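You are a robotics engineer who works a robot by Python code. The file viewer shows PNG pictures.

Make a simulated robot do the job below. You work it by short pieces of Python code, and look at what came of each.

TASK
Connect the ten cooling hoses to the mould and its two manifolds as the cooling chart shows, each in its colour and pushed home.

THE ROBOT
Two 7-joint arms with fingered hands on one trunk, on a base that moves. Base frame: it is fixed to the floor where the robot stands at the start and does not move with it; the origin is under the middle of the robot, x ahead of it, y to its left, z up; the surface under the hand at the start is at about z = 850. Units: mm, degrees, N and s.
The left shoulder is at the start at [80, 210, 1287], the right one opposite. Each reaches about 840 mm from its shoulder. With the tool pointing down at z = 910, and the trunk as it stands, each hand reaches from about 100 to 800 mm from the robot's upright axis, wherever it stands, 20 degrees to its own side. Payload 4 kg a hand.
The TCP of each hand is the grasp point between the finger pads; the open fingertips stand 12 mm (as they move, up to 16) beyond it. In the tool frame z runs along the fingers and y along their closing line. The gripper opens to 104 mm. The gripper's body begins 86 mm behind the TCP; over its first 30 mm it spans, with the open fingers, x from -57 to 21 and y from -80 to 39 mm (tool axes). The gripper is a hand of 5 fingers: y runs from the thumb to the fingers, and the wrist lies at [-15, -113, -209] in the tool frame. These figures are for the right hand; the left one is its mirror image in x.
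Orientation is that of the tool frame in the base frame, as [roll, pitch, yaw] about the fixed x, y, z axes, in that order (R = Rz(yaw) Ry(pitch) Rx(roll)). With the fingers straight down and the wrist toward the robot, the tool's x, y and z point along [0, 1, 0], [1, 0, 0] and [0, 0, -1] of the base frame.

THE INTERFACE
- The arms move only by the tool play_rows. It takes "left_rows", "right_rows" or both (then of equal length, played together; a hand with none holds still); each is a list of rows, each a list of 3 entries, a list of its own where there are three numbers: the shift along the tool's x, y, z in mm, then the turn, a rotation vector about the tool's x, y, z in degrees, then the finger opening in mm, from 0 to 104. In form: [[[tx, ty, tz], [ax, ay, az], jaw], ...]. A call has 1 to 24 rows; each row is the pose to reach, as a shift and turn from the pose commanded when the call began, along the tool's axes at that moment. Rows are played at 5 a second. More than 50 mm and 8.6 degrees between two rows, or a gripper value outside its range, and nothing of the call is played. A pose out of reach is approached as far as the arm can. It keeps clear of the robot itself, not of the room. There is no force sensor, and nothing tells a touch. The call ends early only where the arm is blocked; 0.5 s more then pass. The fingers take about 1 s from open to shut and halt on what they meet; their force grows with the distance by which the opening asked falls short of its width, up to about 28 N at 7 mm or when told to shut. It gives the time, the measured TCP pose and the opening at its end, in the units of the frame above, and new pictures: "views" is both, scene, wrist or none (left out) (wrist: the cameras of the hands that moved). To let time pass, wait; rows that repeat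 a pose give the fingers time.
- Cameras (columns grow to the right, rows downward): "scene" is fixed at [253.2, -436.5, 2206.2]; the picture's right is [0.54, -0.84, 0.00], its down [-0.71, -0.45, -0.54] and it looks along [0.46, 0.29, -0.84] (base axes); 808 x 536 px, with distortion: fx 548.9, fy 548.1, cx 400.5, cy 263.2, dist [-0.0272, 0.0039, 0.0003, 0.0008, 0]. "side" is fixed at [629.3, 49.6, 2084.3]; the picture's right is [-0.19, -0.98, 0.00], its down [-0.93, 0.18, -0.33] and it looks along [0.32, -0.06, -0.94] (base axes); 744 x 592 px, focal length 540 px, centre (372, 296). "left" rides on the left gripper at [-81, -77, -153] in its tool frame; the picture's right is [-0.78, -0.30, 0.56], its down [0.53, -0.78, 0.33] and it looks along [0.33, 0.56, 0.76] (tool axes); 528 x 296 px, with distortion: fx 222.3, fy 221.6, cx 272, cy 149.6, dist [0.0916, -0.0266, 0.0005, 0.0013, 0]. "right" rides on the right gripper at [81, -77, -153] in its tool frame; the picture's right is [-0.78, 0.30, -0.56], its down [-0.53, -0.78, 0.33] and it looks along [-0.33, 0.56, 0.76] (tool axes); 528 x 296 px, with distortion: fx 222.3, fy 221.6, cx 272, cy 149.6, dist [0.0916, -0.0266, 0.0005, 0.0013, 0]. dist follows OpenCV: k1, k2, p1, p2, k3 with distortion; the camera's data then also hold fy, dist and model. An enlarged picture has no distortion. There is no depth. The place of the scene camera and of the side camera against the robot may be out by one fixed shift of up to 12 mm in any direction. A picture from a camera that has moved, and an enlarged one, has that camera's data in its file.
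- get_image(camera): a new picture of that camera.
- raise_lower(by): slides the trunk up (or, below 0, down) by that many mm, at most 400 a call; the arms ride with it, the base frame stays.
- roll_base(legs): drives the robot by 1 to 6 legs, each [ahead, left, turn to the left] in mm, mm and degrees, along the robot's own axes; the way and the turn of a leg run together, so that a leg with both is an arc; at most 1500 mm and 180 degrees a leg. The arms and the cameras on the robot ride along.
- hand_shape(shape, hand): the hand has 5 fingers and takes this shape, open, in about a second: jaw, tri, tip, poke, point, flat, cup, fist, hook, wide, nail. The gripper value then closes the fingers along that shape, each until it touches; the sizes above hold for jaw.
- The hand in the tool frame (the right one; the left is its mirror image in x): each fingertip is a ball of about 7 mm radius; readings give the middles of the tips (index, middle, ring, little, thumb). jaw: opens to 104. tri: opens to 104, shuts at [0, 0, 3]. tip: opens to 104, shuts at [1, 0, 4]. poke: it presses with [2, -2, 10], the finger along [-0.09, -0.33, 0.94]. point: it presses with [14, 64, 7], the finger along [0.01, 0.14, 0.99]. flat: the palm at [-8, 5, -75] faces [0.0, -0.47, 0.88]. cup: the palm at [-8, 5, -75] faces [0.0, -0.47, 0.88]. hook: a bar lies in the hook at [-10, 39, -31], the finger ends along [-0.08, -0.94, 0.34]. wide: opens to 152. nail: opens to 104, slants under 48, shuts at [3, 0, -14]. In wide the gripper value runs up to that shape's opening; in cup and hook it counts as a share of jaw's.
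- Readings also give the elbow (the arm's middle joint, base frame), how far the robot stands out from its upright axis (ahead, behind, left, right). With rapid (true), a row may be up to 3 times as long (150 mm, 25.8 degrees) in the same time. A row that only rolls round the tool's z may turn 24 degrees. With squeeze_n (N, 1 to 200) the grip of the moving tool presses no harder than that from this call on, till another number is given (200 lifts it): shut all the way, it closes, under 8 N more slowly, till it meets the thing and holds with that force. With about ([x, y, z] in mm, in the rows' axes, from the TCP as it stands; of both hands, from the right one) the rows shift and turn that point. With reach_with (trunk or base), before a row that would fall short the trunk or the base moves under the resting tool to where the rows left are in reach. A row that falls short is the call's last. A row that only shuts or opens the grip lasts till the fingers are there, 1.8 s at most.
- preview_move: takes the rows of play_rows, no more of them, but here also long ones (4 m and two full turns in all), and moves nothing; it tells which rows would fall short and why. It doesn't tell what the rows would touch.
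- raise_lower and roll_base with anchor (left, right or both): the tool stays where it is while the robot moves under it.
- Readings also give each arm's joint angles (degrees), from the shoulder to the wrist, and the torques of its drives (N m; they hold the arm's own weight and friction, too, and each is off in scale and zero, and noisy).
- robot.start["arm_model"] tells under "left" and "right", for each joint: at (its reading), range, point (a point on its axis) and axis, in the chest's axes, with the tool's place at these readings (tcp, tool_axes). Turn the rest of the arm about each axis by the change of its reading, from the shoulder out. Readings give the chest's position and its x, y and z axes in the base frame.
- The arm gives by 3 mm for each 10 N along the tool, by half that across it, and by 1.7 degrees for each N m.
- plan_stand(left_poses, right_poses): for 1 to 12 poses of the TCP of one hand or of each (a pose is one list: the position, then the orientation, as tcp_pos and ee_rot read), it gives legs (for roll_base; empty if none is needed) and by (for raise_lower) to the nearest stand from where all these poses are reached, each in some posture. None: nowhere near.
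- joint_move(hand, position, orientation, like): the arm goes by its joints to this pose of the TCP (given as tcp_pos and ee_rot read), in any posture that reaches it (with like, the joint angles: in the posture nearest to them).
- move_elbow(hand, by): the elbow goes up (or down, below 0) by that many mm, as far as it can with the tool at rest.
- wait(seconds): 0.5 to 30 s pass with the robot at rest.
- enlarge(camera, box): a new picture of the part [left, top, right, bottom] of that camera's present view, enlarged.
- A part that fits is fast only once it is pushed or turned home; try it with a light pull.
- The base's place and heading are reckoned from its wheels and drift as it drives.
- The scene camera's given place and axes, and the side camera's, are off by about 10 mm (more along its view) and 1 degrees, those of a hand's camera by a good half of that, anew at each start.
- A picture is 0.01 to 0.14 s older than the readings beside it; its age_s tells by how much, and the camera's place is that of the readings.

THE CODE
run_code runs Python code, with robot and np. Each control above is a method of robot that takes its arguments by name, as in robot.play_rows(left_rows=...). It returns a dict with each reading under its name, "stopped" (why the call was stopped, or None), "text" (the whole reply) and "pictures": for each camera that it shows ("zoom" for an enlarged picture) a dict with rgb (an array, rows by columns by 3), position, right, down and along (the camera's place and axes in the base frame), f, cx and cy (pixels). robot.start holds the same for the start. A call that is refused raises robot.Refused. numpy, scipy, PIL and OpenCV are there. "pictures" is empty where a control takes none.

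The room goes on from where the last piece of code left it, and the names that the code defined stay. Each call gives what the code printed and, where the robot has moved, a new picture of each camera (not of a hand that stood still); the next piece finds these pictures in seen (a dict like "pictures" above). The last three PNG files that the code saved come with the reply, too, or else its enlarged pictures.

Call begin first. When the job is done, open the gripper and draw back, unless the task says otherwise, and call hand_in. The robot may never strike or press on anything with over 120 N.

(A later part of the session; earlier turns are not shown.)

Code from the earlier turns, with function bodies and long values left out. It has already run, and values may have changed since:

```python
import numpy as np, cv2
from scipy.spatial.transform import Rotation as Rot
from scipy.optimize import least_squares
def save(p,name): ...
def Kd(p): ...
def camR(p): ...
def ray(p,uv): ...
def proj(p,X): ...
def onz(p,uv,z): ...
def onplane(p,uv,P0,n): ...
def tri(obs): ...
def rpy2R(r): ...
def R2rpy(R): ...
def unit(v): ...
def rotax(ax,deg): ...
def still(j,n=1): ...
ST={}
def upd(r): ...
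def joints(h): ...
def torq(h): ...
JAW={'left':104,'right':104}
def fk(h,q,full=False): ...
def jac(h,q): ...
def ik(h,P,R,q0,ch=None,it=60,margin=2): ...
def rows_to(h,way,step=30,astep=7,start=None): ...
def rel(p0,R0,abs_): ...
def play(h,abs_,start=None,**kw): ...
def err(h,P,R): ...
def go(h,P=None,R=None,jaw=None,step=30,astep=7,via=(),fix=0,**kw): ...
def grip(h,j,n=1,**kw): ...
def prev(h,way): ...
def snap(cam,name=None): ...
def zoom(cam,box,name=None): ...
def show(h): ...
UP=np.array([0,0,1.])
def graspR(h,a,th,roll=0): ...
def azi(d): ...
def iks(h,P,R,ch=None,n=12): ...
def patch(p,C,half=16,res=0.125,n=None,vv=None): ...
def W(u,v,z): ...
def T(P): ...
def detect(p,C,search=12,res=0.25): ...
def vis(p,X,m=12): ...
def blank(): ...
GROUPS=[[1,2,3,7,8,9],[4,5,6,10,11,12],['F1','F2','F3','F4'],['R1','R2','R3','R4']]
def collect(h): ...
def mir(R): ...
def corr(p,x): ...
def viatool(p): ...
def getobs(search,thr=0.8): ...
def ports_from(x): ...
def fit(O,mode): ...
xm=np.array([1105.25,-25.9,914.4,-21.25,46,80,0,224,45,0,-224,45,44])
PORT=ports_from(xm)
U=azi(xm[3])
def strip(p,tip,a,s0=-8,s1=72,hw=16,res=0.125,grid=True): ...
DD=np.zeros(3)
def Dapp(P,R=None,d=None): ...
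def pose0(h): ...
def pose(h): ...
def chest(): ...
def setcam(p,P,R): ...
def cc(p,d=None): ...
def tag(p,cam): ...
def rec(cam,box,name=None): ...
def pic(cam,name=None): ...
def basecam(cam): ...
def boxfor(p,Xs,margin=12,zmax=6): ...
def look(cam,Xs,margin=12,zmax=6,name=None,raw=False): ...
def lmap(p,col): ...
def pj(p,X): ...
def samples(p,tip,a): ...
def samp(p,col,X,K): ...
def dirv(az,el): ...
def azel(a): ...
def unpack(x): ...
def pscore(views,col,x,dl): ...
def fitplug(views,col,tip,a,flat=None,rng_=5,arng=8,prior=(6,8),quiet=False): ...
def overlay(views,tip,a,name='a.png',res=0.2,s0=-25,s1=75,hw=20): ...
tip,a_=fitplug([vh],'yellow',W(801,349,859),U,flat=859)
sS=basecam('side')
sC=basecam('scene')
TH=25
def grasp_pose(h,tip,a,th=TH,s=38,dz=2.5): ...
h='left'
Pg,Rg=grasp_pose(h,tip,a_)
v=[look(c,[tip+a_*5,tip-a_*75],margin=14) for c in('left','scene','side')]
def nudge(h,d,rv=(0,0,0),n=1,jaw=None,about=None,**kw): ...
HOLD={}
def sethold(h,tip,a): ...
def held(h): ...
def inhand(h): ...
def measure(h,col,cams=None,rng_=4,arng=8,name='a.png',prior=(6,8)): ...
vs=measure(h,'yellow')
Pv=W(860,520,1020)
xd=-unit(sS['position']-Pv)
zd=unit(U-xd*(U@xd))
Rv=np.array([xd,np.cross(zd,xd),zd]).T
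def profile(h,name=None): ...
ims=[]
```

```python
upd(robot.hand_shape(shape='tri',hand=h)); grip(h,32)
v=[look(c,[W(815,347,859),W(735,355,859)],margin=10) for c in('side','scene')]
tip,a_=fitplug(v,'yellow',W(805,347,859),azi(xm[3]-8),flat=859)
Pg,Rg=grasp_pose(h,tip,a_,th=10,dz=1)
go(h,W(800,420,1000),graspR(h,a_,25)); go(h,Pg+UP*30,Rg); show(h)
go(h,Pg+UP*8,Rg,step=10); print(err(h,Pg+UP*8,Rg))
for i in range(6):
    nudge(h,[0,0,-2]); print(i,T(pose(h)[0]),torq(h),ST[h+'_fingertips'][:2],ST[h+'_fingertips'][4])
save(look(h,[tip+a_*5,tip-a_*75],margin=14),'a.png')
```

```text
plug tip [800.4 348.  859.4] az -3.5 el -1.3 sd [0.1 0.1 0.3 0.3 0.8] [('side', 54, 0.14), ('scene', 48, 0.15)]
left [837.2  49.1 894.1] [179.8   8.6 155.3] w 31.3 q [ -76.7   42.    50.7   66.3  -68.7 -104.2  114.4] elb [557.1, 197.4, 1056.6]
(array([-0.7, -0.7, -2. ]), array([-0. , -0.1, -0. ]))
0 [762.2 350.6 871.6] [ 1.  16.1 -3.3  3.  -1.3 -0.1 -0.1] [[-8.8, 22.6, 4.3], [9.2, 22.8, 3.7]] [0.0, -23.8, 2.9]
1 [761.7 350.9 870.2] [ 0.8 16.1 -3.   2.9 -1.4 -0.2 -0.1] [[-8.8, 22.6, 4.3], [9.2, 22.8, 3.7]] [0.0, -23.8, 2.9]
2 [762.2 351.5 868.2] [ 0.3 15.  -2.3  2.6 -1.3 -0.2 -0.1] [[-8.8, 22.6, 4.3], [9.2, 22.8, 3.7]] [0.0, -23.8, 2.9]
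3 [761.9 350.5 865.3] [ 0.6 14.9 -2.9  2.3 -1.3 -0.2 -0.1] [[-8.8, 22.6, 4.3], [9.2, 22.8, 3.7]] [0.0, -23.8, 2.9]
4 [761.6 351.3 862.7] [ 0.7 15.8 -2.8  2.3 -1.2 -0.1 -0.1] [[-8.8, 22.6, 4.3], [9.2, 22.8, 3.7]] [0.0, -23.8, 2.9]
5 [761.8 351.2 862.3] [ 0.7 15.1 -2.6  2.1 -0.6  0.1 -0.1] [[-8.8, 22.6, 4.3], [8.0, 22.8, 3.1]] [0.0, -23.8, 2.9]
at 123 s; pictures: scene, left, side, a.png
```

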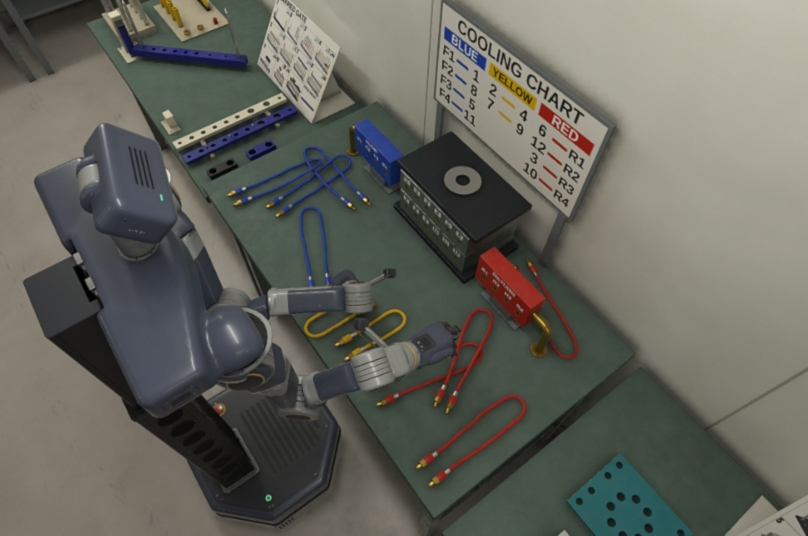

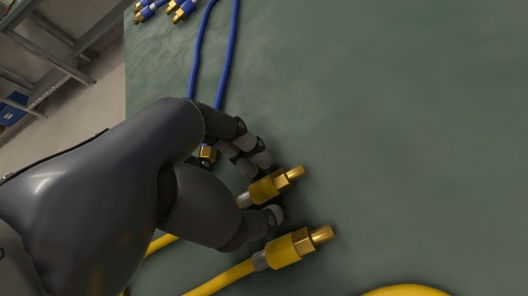

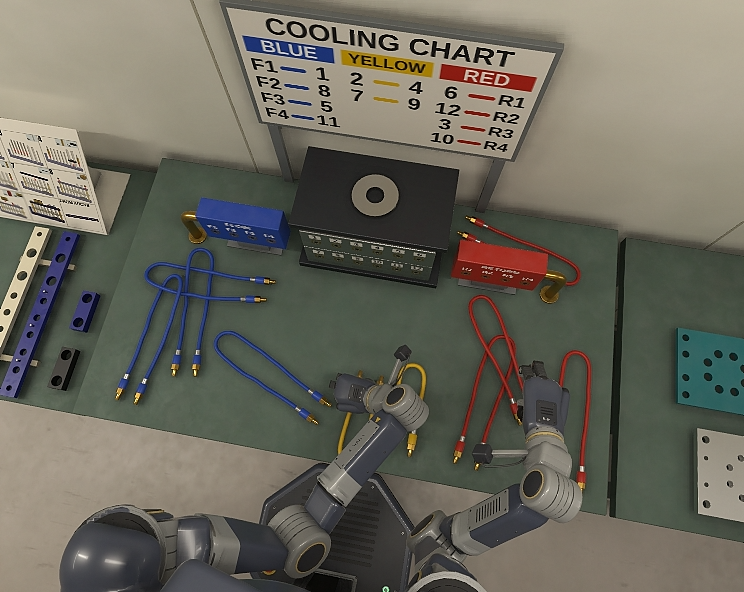

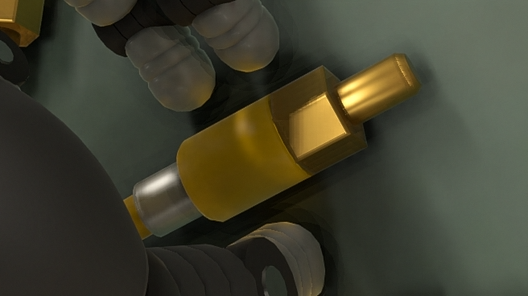

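```python
nudge(h,[0,0,-1]); sethold(h,tip,a_); print(inhand(h))
grip(h,0,2,squeeze_n=10); print(ST[h+'_gripper_width'],ST[h+'_fingertips'],T(pose(h)[0]))
vs=measure(h,'yellow',name='b.png')
nudge(h,[0,0,50],n=6); print(ST[h+'_gripper_width'],ST[h+'_fingertips'])
vs=measure(h,'yellow'); save(vs[0],'c.png')
```

```text
sleeve mid in tool [-0.4 -0.8  2. ] tilt 9.9 yaw -0.1
14.1 [[-9.2, 13.2, 3.9], [8.7, 15.1, 3.2], [25.1, -6.6, -57.7], [36.0, -8.2, -64.0], [-0.4, -13.5, 2.3]] [762.5 350.3 862.5]
plug tip [800.  347.5 857.4] az -8.0 el -10.6 sd [0.1 0.3 0.5 0.6 1.6] [('left', 33, 0.25), ('side', 22, 0.18), ('scene', 0, None)]
   sleeve mid in tool [-0.7  2.4 -1.9] tilt 19.3 yaw -4.4
13.0 [[-7.4, 12.7, 4.1], [8.4, 13.8, 3.5], [25.2, -4.9, -64.9], [36.7, -6.7, -70.3], [-0.4, -13.5, 2.3]]
plug tip [799.  347.7 904.8] az -4.5 el -1.6 sd [0.2 0.3 0.6 0.8 1.8] [('left', 40, 0.24), ('side', 21, 0.1), ('scene', 0, None)]
   sleeve mid in tool [ 1.2 -0.   3.2] tilt 10.2 yaw -1.2
at 126 s; pictures: scene, left, side, b.png, a.png, c.png
```

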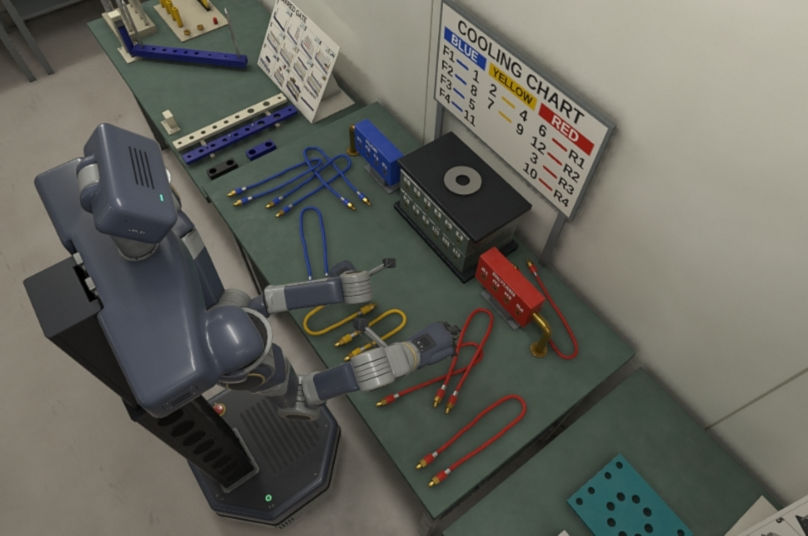

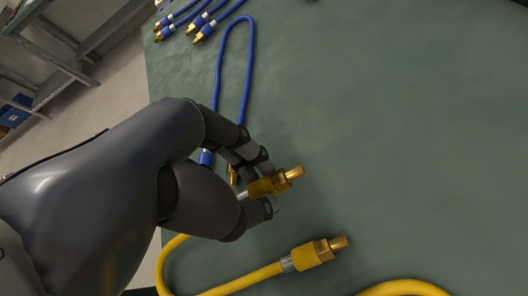

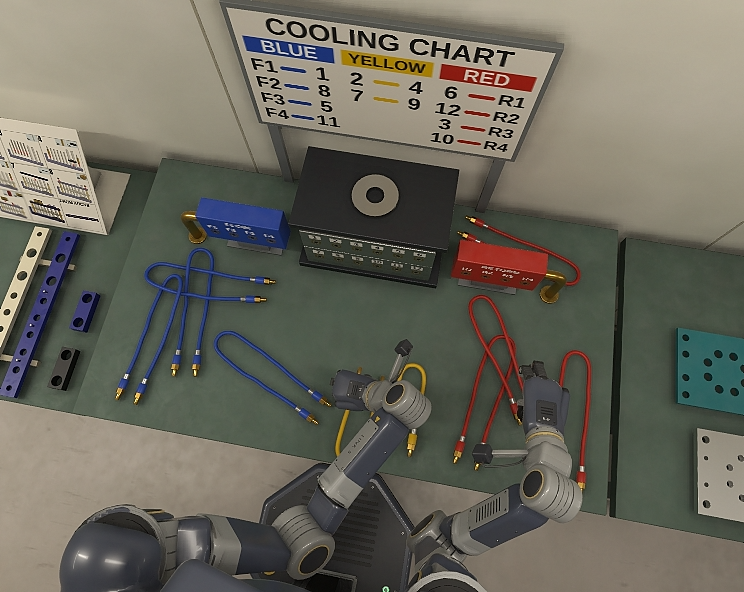

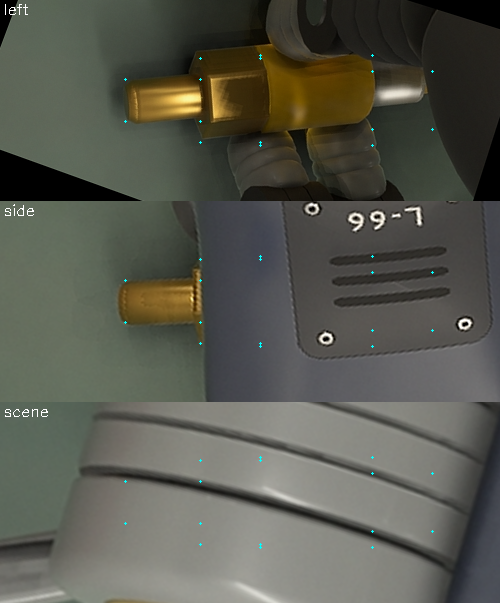

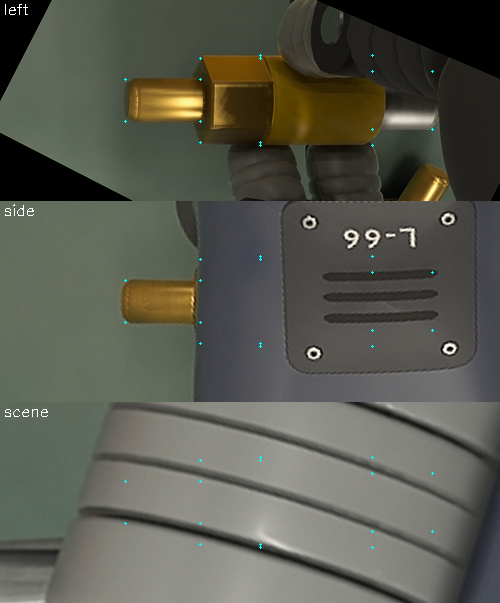

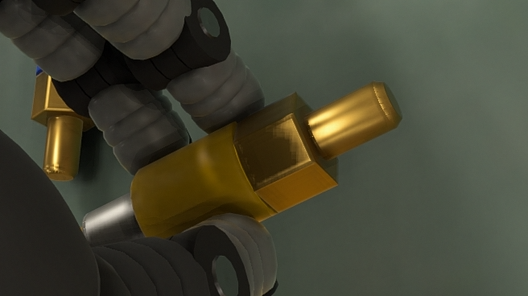

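```python
def place(h,tip,a,roll=0):
    """tool pose that puts the held plug at tip,a with the closing line level (plus roll)"""
    t,at=HOLD[h]; sy=1 if h=='left' else -1
    y=unit(np.array([0,1.,0])-at*at[1]); Mt=np.array([at,y,np.cross(at,y)]).T
    a=unit(a); yw=unit(np.cross(UP,a))*sy
    if roll: yw=rotax(a,roll if h=='right' else -roll)@yw
    R=np.array([a,yw,np.cross(a,yw)]).T@Mt.T
    return tip-R@t,R
Ph=W(850,200,985); Rh=graspR('right',U,0,roll=85)
print(prev('right',[(Ph,Rh,None)]))
P,R=place(h,PORT[7]-U*70,U); print(T(P)); print(prev(h,[(P,R,None)])); print(prev(h,[(P,R,None),(P+U*90,R,None)]))
```

```text
every row is in reach
right fingertips at the last pose, as now bent (base frame): [[874.0, -122.0, 958.0], [858.0, -116.0, 958.0], [822.0, -162.0, 997.0], [809.0, -164.0, 999.0], [867.0, -116.0, 1013.0]]
[932.1 491.5 917.7]
every row is in reach
left fingertips at the last pose, as now bent (base frame): [[1060.0, 130.0, 917.0], [1045.0, 137.0, 915.0], [1012.0, 129.0, 979.0], [999.0, 132.0, 982.0], [1043.0, 107.0, 917.0]]
left hand would fall short: row 2 (row 2: joint 4 at its end (1 is at the shoulder); short by 10.0 mm and 0.0 degrees; the last pose is in reach with the trunk moved by -50.0 mm; with reach_with the robot looks for a place from which the rows are in reach)
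left fingertips at the last pose, as now bent (base frame): [[1144.0, 97.0, 918.0], [1128.0, 104.0, 916.0], [1095.0, 96.0, 980.0], [1083.0, 99.0, 982.0], [1127.0, 75.0, 917.0]]
at 126 s; pictures: scene, side
```

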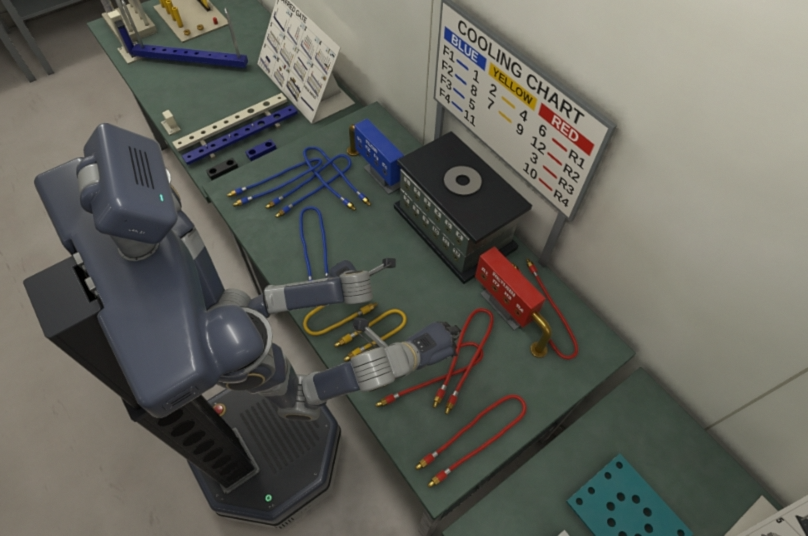

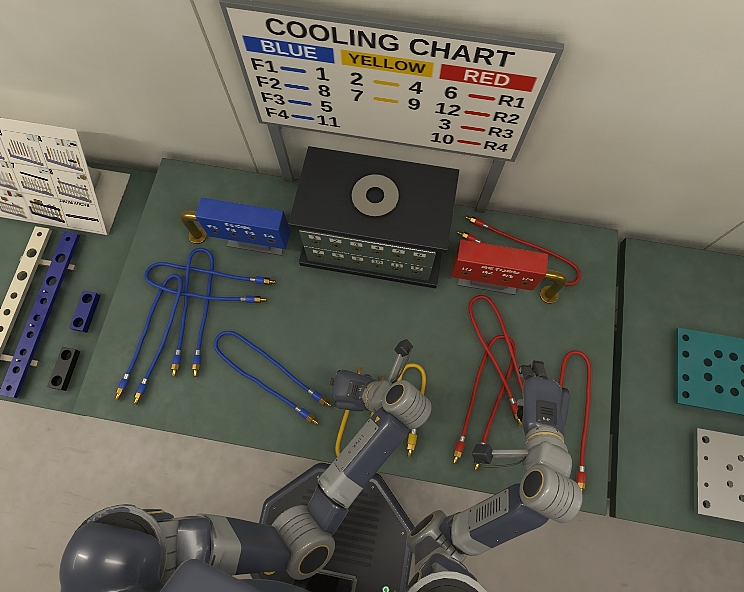

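```python
print('axis',T(np.r_[ST['robot x, y, heading'][:2],0]))
for z in(150,250,350): print(z,'column front',T(onz(sS,(325,568),z)),'base front',T(onz(sS,(345,466),z)))
X,e=tri([(sS,(268,566)),(sC,(222,409))]); print('estop',T(X),e)
save(rec('scene',[0,200,360,536]),'a.png')
save(rec('side',[150,440,500,592]),'b.png')
```

```text
axis [338.7 365.6   0. ]
150 column front [276.4 385.2 150. ] base front [597.2 383.8 150. ]
250 column front [291.9 379.4 250. ] base front [596.1 378.  250. ]
350 column front [307.3 373.5 350. ] base front [595.  372.2 350. ]
estop [269.  552.5 241.7] [5.370151537583074, 5.3701515375831805]
at 126 s; pictures: a.png, b.png
```

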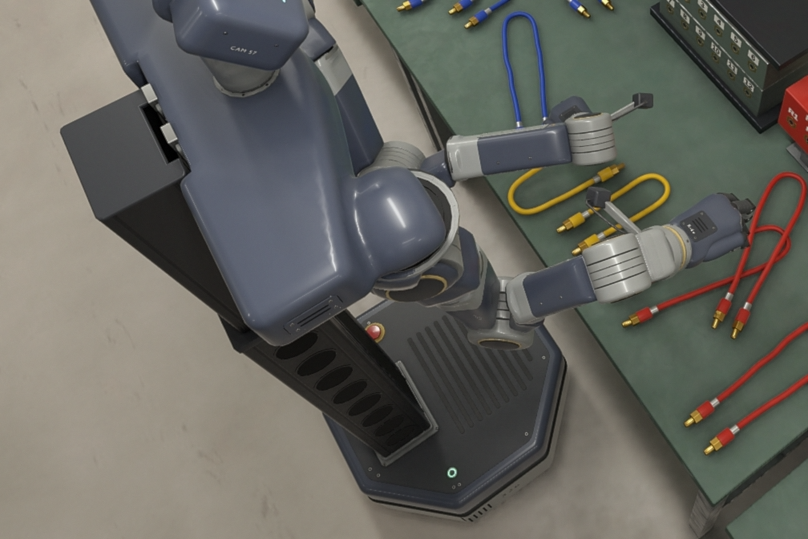

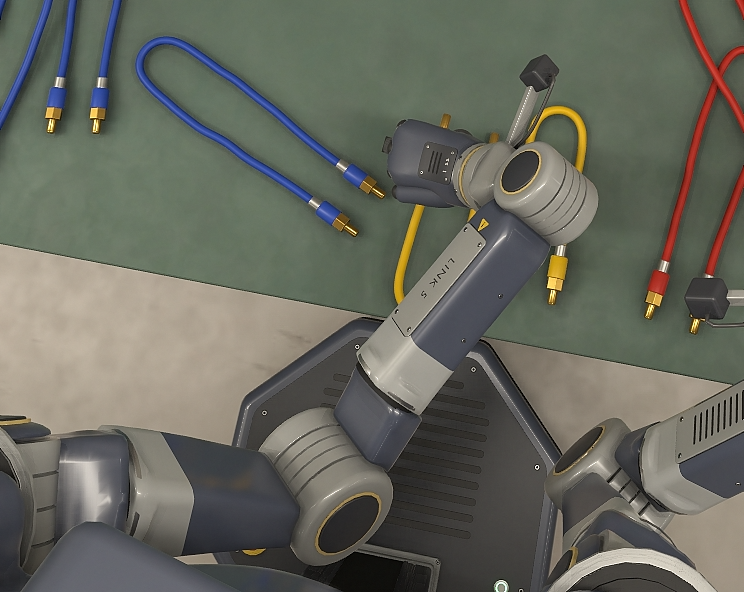

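```python
r=upd(robot.roll_base(legs=[[110,0,0]])); print(ST['robot x, y, heading'],T(np.r_[ST['robot x, y, heading'][:2],0]),ST[h+'_gripper_width'])
print(prev('right',[(Ph,Rh,None)]))
go(h,*place(h,PORT[7]-U*70,U),step=20); show(h)
go('right',Ph,Rh); show('right')
def relocate(cams,ks=None,search=8,pri=(5,0.7),quiet=False):
    global DD
    obs=[]
    for c in cams:
        b=basecam(c)
        for g in GROUPS:
            kk=[k for k in g if vis(b,PORT[k]) and (ks is None or k in ks) and k not in DONE and abs(unit(PORT[k]-b['position'])@U)>0.17]
            if not kk: continue
            p=look(c,[PORT[k] for k in kk],margin=12,raw=True); q=cc(p)
            for k in kk:
                d=detect(q,PORT[k],search=search)
                if d and d[1]>0.85: obs.append((p,k,d[0]))
    d0=DD.copy()
    def res(d): return np.r_[np.concatenate([(proj(cc(p,d),PORT[k])-uv)*np.linalg.norm(PORT[k]-p['position'])/p['f'] for p,k,uv in obs])/1.0,(d-d0)/[pri[0],pri[0],pri[1]]]
    if not obs: print('no ports'); return
    s=least_squares(res,d0,loss='soft_l1'); DD=s.x
    print('D',DD.round(2).tolist(),'n',[(p['cam'][0],k) for p,k,_ in obs],'res',np.abs(s.fun[:-3]).max().round(2))
DONE=set()
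relocate(['right','left'])
vs=measure(h,'yellow',cams=('left','right','side','scene'))
```

```text
[551.4, 179.2, -21.0] [449.  366.9   0. ] 13.0
every row is in reach
right fingertips at the last pose, as now bent (base frame): [[873.0, -122.0, 958.0], [857.0, -116.0, 958.0], [822.0, -162.0, 997.0], [808.0, -164.0, 998.0], [866.0, -116.0, 1012.0]]
left [1048.4  120.1  919.4] [179.8  10.2 159.7] w 13.0 q [-62.9  37.8  53.3  79.4 -68.8 -97.7  96.5] elb [705.8, 170.2, 1044.4]
right [ 865.4 -122.7  984.2] [-94.9   0.  -21.3] w 39.8 q [  73.    27.7  -61.8   93.8   75.2 -105.5   97.8] elb [521.6, -176.1, 1018.4]
D [-0.35, -1.43, -0.95] n [('r', 2), ('r', 8), ('r', 9), ('r', 4), ('r', 5), ('r', 10), ('r', 11), ('r', 12), ('l', 1), ('l', 2), ('l', 7), ('l', 8), ('l', 9)] res 3.96
plug tip [974.1 491.2 917.3] az -1.9 el 2.6 sd [0.1 0.2 0.2 0.6 0.6] [('left', 27, 0.1), ('right', 29, 0.08), ('side', 0, None), ('scene', 0, None)]
   sleeve mid in tool [-1.2  0.1  3.7] tilt 7.7 yaw -1.9
at 134 s; pictures: scene, right, left, side, a.png
```

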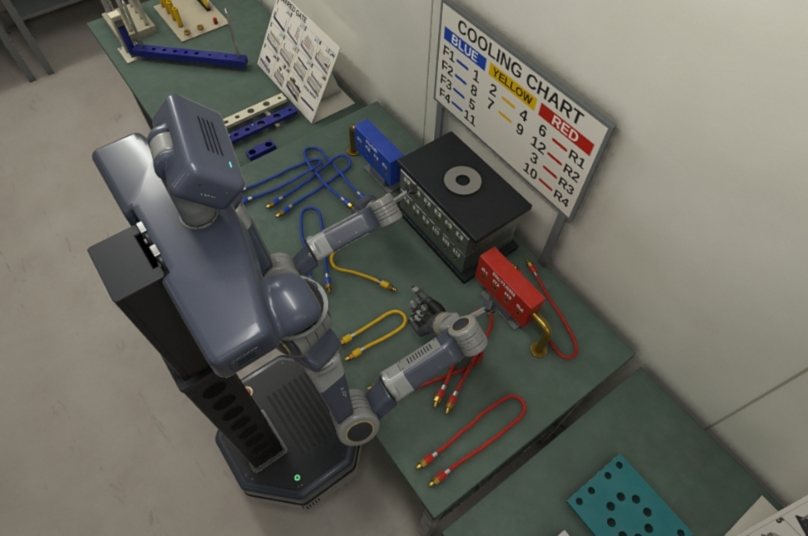

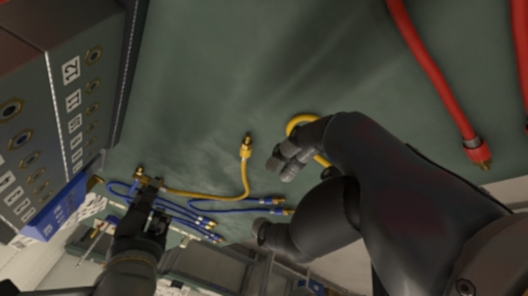

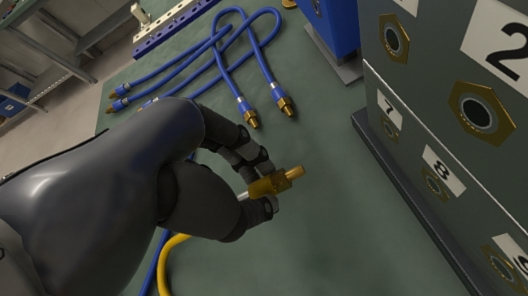

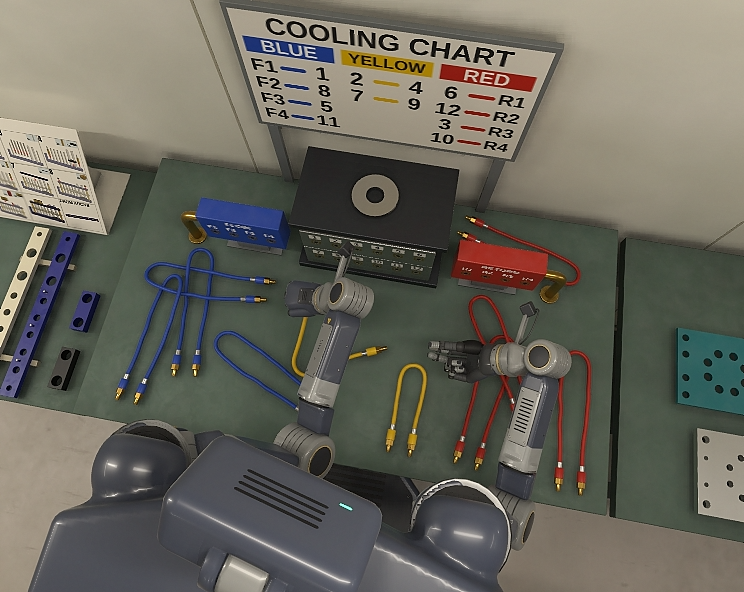

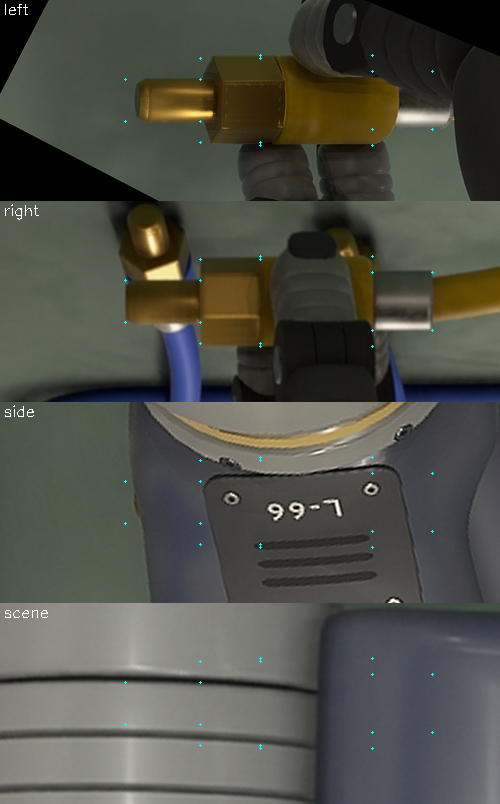

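```python
def portobs(c,ks=None,search=8,ming=0.17,thr=0.85):
    b=basecam(c); obs=[]
    for g in [[1,2,7,8],[3,4,9,10],[5,6,11,12],GROUPS[2],GROUPS[3]]:
        kk=[k for k in g if vis(b,PORT[k]) and (ks is None or k in ks) and k not in DONE and unit(PORT[k]-b['position'])@U>ming]
        if not kk: continue
        p=look(c,[PORT[k] for k in kk],margin=14,raw=True); q=cc(p)
        for k in kk:
            d=detect(q,PORT[k],search=search)
            if d and d[1]>thr: obs.append((p,k,d[0],d[1]))
    return obs
for c in('left','right'):
    ob=portobs(c)
    for p,k,uv,sc in ob:
        q=cc(p,np.zeros(3)); o,v_=ray(q,uv); d=PORT[k]-o; e=v_*(d@v_)-d
        print(c,k,round(sc,2),'perp err',T(e),'dist',round(np.linalg.norm(d)))
    if c=='right': save(np.hstack([patch(cc(p),PORT[k],res=0.2) for p,k,_,_ in ob][:6]),'a.png')
    else: save(np.hstack([patch(cc(p),PORT[k],res=0.2) for p,k,_,_ in ob][:6]),'b.png')
```

```text
left 2 0.9 perp err [-2.   1.3 -0.6] dist 101
right 4 0.89 perp err [0.2 0.2 1.2] dist 332
right 10 0.85 perp err [0.3 0.5 1.1] dist 360
right 5 0.91 perp err [0.3 0.3 1.2] dist 290
right 11 0.89 perp err [0.5 0.5 1.1] dist 322
right 12 0.92 perp err [0.5 0.6 1.1] dist 286
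at 134 s; pictures: b.png, a.png
```

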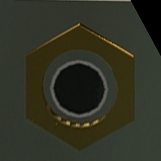

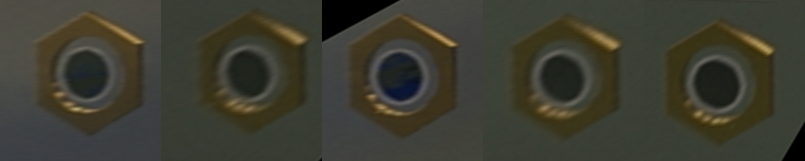

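```python
DD=np.zeros(3)
def applyfix(q,f):
    if f is None: return q
    Q=Rot.from_rotvec(np.radians(f[3:6])).as_matrix(); return setcam(q,q['position']+f[:3],Q@camR(q))
def camfix(c,near=None,rad=140,search=6,quiet=False):
    ks=None if near is None else [k for k in PORT if np.linalg.norm(PORT[k]-near)<rad]
    ob=[(cc(p),k,uv,sc) for p,k,uv,sc in portobs(c,ks,search=search,ming=0.12,thr=0.72)]
    if not ob:
        if not quiet: print('  fix',c,'no ports')
        return None
    def res(f): return np.r_[np.concatenate([(proj(applyfix(q,f),PORT[k])-uv)*np.dot(PORT[k]-q['position'],q['along'])/q['f'] for q,k,uv,sc in ob])/0.25,f[:3]/2.0,f[3:]/0.25]
    s=least_squares(res,np.zeros(6),loss='soft_l1')
    if not quiet: print('  fix',c,T(s.x[:3]),s.x[3:].round(2).tolist(),[(k,round(sc,2)) for _,k,_,sc in ob],'res %.2f'%(np.abs(s.fun[:-6]).max()*0.25))
    return s.x
def other(h): return 'left' if h=='right' else 'right'
def measure(h,col,cams=None,rng_=4,arng=8,name='a.png',prior=(6,8),port=None):
    tip,a=held(h); vs=[]
    for c in (cams or (h,other(h),'side','scene')):
        f=camfix(c,PORT[port]) if (port is not None and c in('left','right')) else None
        if not vis(basecam(c),tip): continue
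        vs.append(applyfix(look(c,[tip+a*20,tip-a*62],margin=10),f))
    tip,a=fitplug(vs,col,tip,a,rng_=rng_,arng=arng,prior=prior); sethold(h,tip,a); print('  ',inhand(h),'w',ST[h+'_gripper_width'])
    if port is not None: print('   tip-port',T(tip-PORT[port]))
    overlay(vs,tip,a,name,hw=16); return vs
vs=measure(h,'yellow',cams=('left','right'),port=7,name='b.png')
grip(h,0,2,squeeze_n=18); print(ST[h+'_fingertips'])
vs=measure(h,'yellow',cams=('left','right'),port=7)
```

```text
fix left [ 1.9 -1.2  0.5] [-0.01, -0.04, -0.06] [(1, 0.87), (2, 0.87)] res 0.03
  fix right [-0.1 -0.  -1.1] [-0.01, 0.05, -0.01] [(1, 0.86), (2, 0.89), (7, 0.81), (8, 0.86), (9, 0.87), (10, 0.89)] res 0.06
plug tip [971.7 491.1 916.1] az -0.9 el 2.4 sd [0.1 0.2 0.2 0.4 0.6] [('left', 39, 0.14), ('right', 29, 0.07)]
   sleeve mid in tool [-0.8 -0.4  4.6] tilt 7.9 yaw -1.8 w 13.0
   tip-port [-67.8  -0.4   1.7]
[[-8.9, 11.7, 3.1], [9.0, 13.3, 2.7], [24.4, -3.8, -65.3], [36.6, -6.7, -71.5], [1.4, -14.0, 3.4]]
  fix left [ 2.  -1.2  0.5] [-0.01, -0.04, -0.06] [(1, 0.87), (2, 0.87)] res 0.03
  fix right [ 0.8  0.3 -0.2] [-0.04, 0.01, -0.02] [(1, 0.86), (2, 0.9), (7, 0.82), (8, 0.88), (9, 0.89), (10, 0.91)] res 0.09
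plug tip [971.2 489.  916.5] az -3.0 el 2.2 sd [0.1 0.2 0.2 0.5 0.6] [('left', 40, 0.14), ('right', 29, 0.08)]
   sleeve mid in tool [-0.4 -0.9  4.1] tilt 8.1 yaw -4.0 w 12.9
   tip-port [-68.3  -2.4   2.1]
at 135 s; pictures: scene, side, b.png, a.png
```

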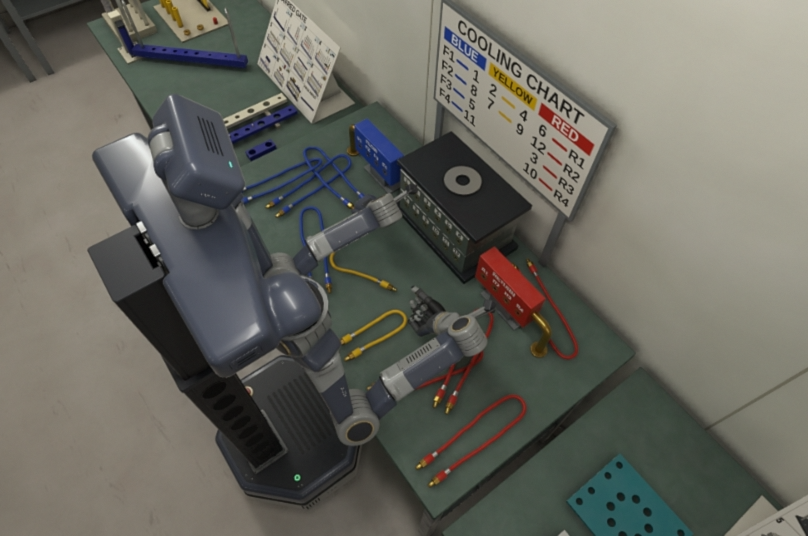

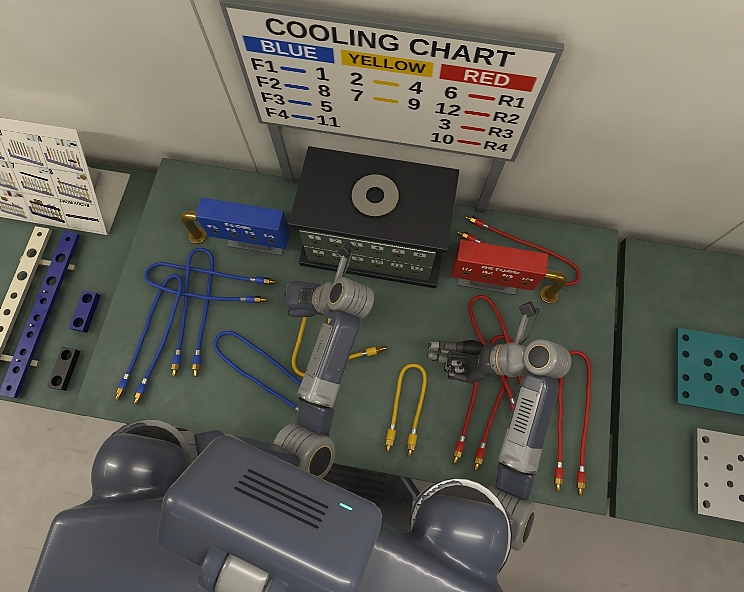

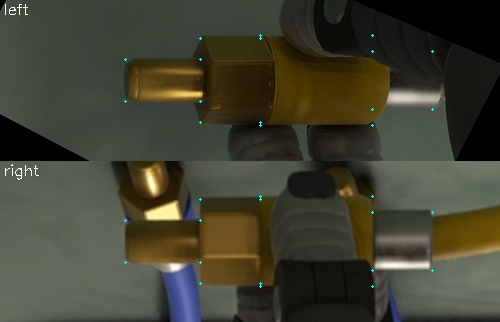

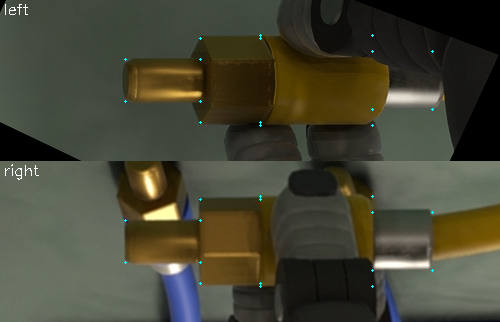

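```python
go(h,*place(h,PORT[7]-U*22,U),step=12)
vs=measure(h,'yellow',cams=('left','right','side'),port=7)
cp=basecam('left')['position']; print('cam',T(cp))
save(look('right',[cp+UP*30,cp-UP*50-U*40,cp+U*50,PORT[7]-U*60],margin=8),'b.png')
save(look('scene',[cp+UP*30,cp-UP*50-U*40,cp+U*50],margin=8),'c.png')
```

```text
fix left no ports
  fix right [ 1.1  0.3 -0.1] [-0.06, 0.03, -0.01] [(1, 0.84), (2, 0.9), (7, 0.78), (8, 0.87), (9, 0.92), (10, 0.94)] res 0.10
plug tip [1019.   491.5  913.8] az -0.7 el 0.6 sd [0.2 0.3 0.2 1.3 0.6] [('left', 12, 0.2), ('right', 36, 0.17), ('side', 0, None)]
   sleeve mid in tool [0.2 0.5 5.8] tilt 7.4 yaw -4.6 w 12.5
   tip-port [-20.5   0.   -0.6]
cam [1049.8  419.7 1076.7]
at 136 s; pictures: scene, left, side, a.png, b.png, c.png
```

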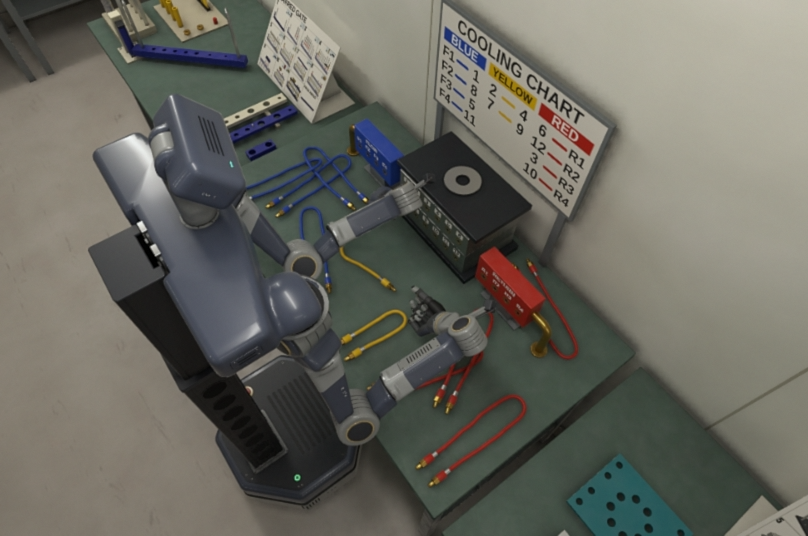

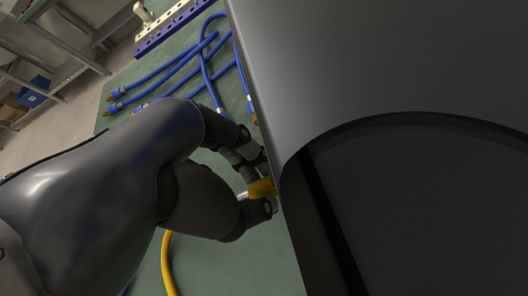

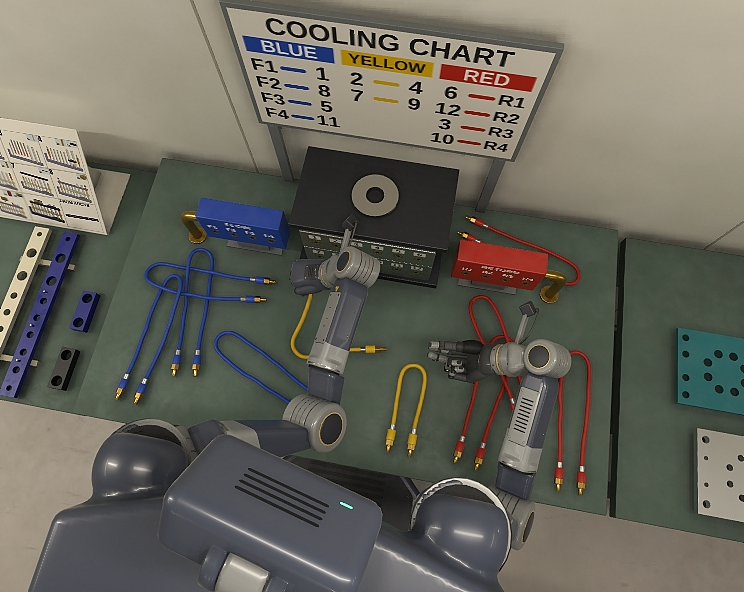

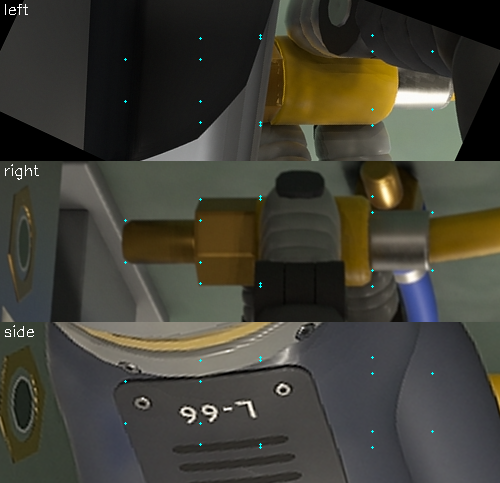

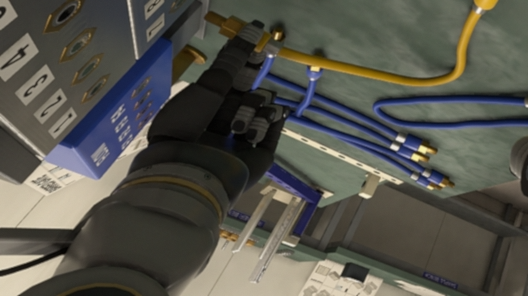

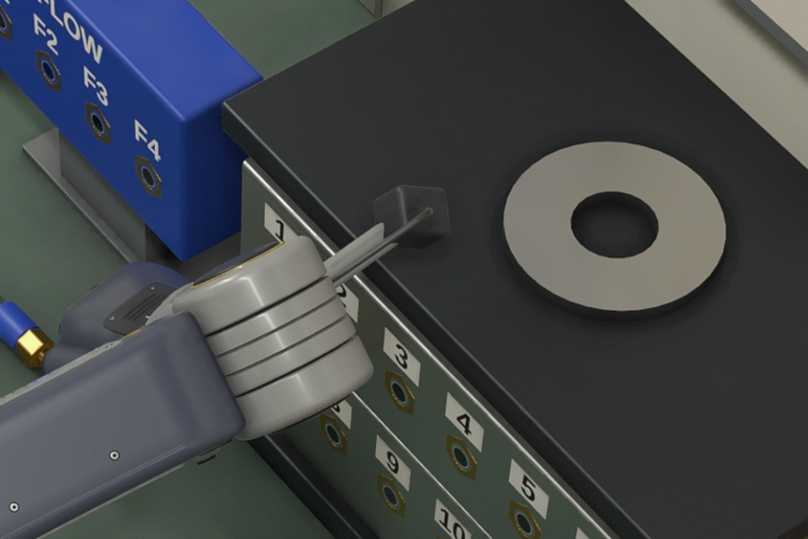

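```python
def force(h,t0):
    J,_,_,_=jac(h,joints(h)); c,C=chest(); J=J.copy(); J[:3]/=1000
    w=np.array([1,1,1,1,3,3,3.]); F=np.linalg.lstsq((J[:3].T)*w[:,None],(torq(h)-t0)*w,rcond=None)[0]
    return T(C@F)
def sideview(c,k,res=0.2):
    q=look(c,[PORT[k]+U*15,PORT[k]-U*75],margin=8); return strip(q,PORT[k],U,-15,85,16,res,grid=True)
nudge(h,U*18+UP*0.6,n=3); t0=torq(h); p0=pose(h)[0]; ims=[sideview('right',7)]; tot=0
for d in(4,4,4,4):
    nudge(h,U*d); tot+=d; print(tot,T(pose(h)[0]-p0),force(h,t0),ST[h+'_gripper_width'],[ST[h+'_fingertips'][i] for i in(0,1,4)]); ims.append(sideview('right',7))
save(np.vstack(ims),'a.png')
```

```text
4 [ 3.6 -0.9 -0.2] [-0.4 -0.8  0.7] 12.0 [[-8.9, 11.7, 3.1], [8.4, 13.3, 3.0], [-0.6, -13.8, 2.7]]
8 [ 7.4 -0.3  0.5] [ 2. -1.  3.] 12.0 [[-8.9, 11.7, 3.1], [8.4, 13.3, 3.0], [1.5, -14.5, 3.7]]
12 [ 7.7 -1.1 -1.3] [ 6.6 -1.   2.4] 12.1 [[-8.9, 11.7, 3.1], [8.4, 13.3, 3.0], [1.5, -14.5, 3.7]]
16 [13.9 -0.4 -0.2] [ 7.6 -0.9  1.7] 12.1 [[-8.9, 11.7, 3.1], [8.4, 13.3, 3.0], [1.5, -14.5, 3.7]]
at 139 s; pictures: scene, left, side, a.png
```

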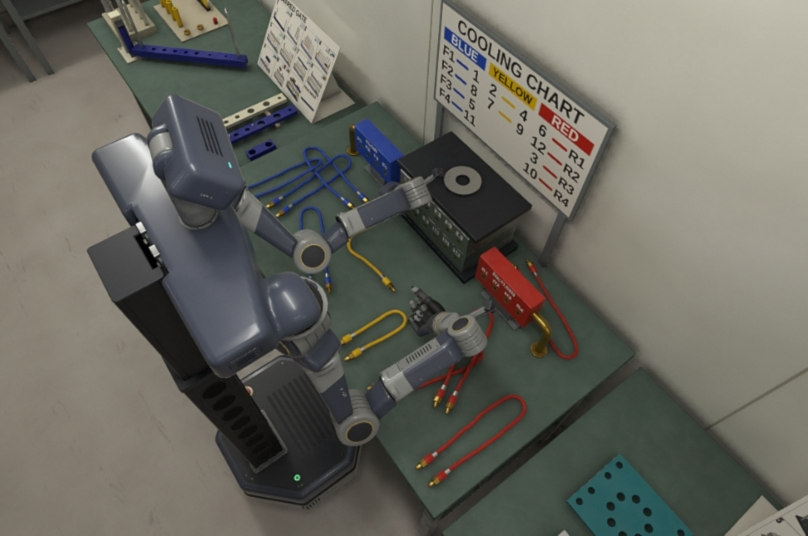

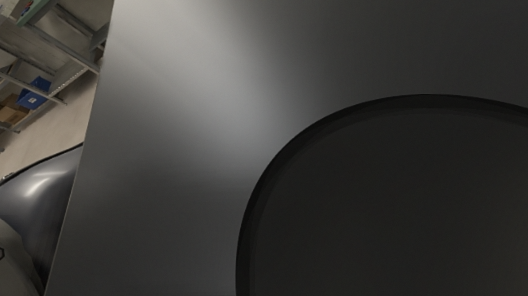

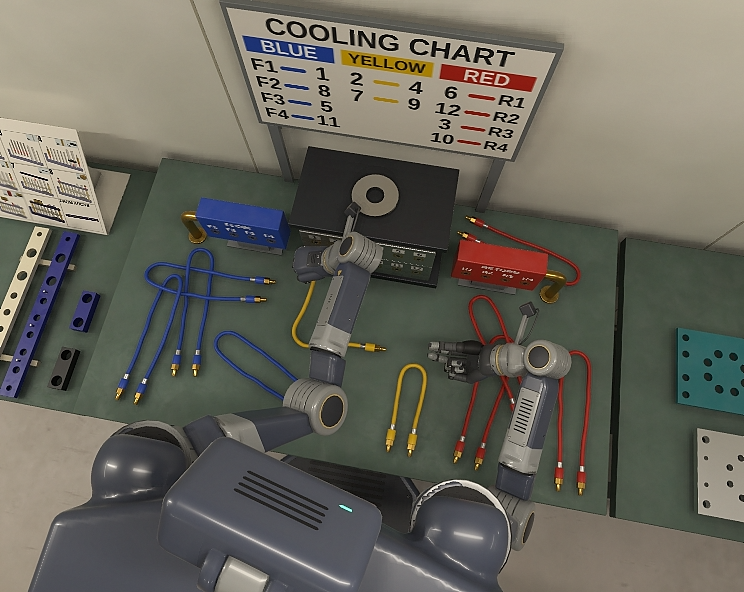

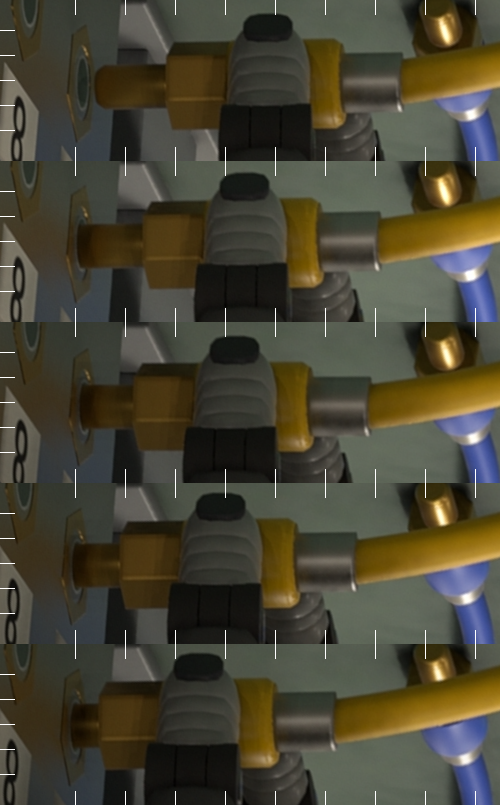

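```python
ims=[]
for d in(3,3,2,2):
    nudge(h,U*d); tot+=d; print(tot,T(pose(h)[0]-p0),force(h,t0),ST[h+'_gripper_width'],[ST[h+'_fingertips'][i] for i in(0,1,4)]); ims.append(sideview('right',7))
save(np.vstack(ims),'a.png')
```

```text
19 [14.1 -0.3 -1.8] [11.4 -1.4  3.8] 12.2 [[-8.9, 11.7, 3.1], [9.1, 14.0, 3.3], [1.5, -14.5, 3.7]]
22 [15.6  2.  -1.7] [15.7 -2.4  3.1] 12.2 [[-8.9, 11.7, 3.1], [9.1, 14.0, 3.3], [1.9, -14.2, 2.3]]
24 [17.7 -0.4 -1.1] [17.6 -2.5  3.1] 11.8 [[-8.9, 11.7, 3.1], [9.2, 12.6, 3.3], [1.9, -14.2, 2.3]]
26 [18.7  0.3 -0.5] [17.6 -1.7  3.5] 11.8 [[-8.9, 11.7, 3.1], [9.2, 12.6, 3.3], [0.8, -14.3, 3.0]]
at 142 s; pictures: scene, left, side, a.png
```

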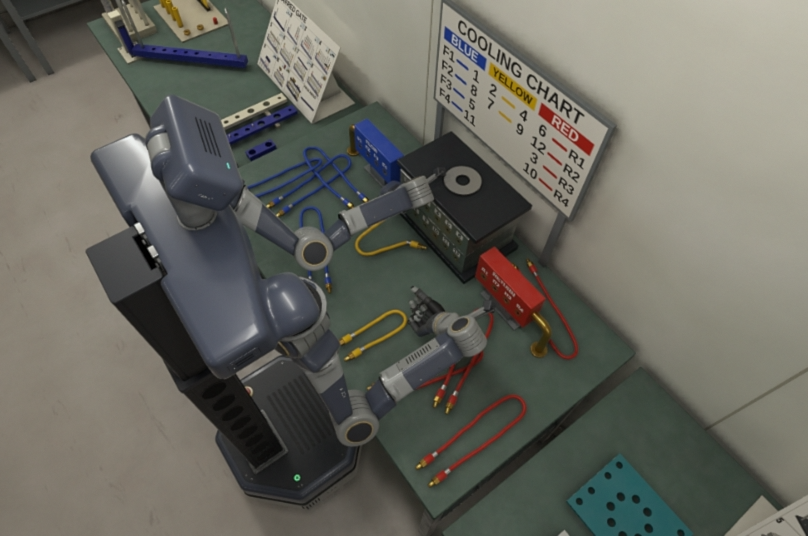

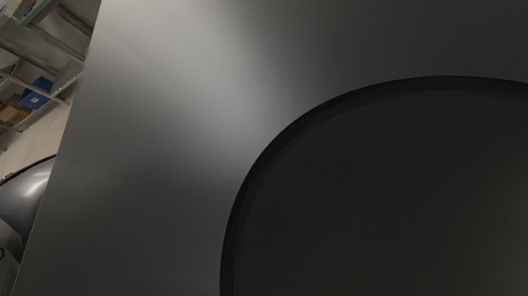

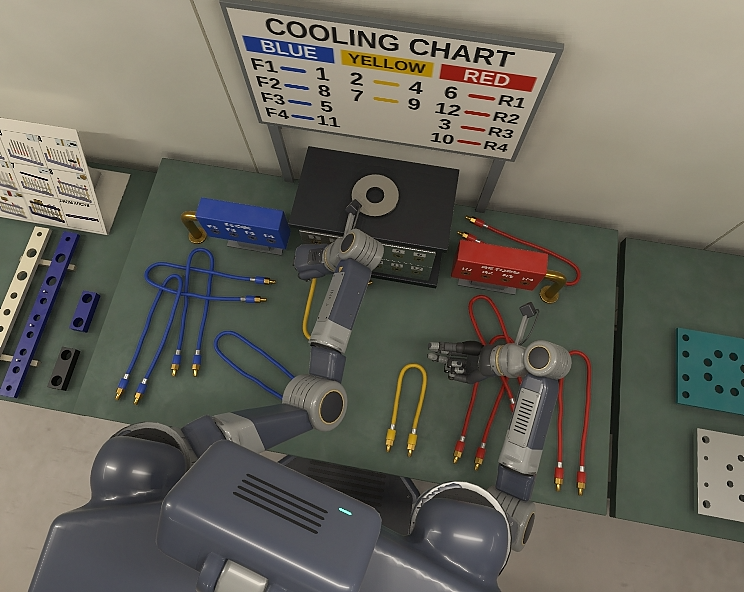

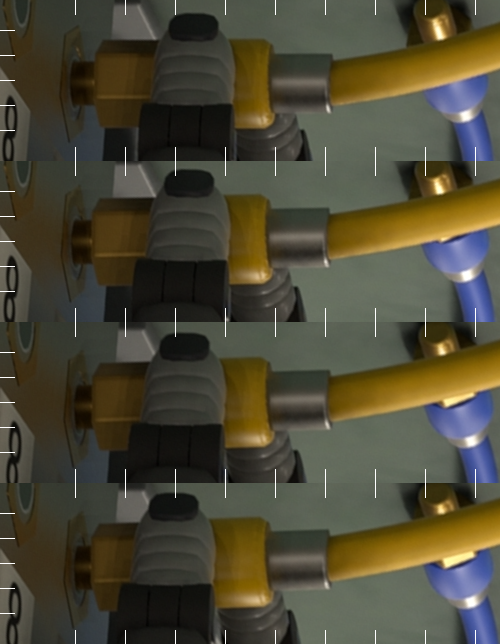

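```python
save(rec('scene',[330,185,465,290]),'a.png')
save(look('right',[PORT[7]+U*10,PORT[7]-U*260,W(1000,330,860),W(800,400,860)],margin=10),'b.png')
f=camfix('right',PORT[7]); q=applyfix(look('right',[PORT[7]+U*15,PORT[7]-U*55],margin=4),f)
save(strip(q,PORT[7],U,-10,60,16,0.1),'c.png'); show('left')
```

```text
fix right [ 0.7  0.5 -1. ] [-0.02, 0.06, -0.02] [(2, 0.91), (8, 0.88), (3, 0.94), (9, 0.94), (10, 0.93)] res 0.08
left [1125.5   90.7  918.6] [179.9   7.5 163. ] w 11.8 q [-43.8  52.9  48.3  51.6 -74.2 -93.3 102.6] elb [782.2, 129.7, 1096.2]
at 142 s; pictures: a.png, b.png, c.png
```

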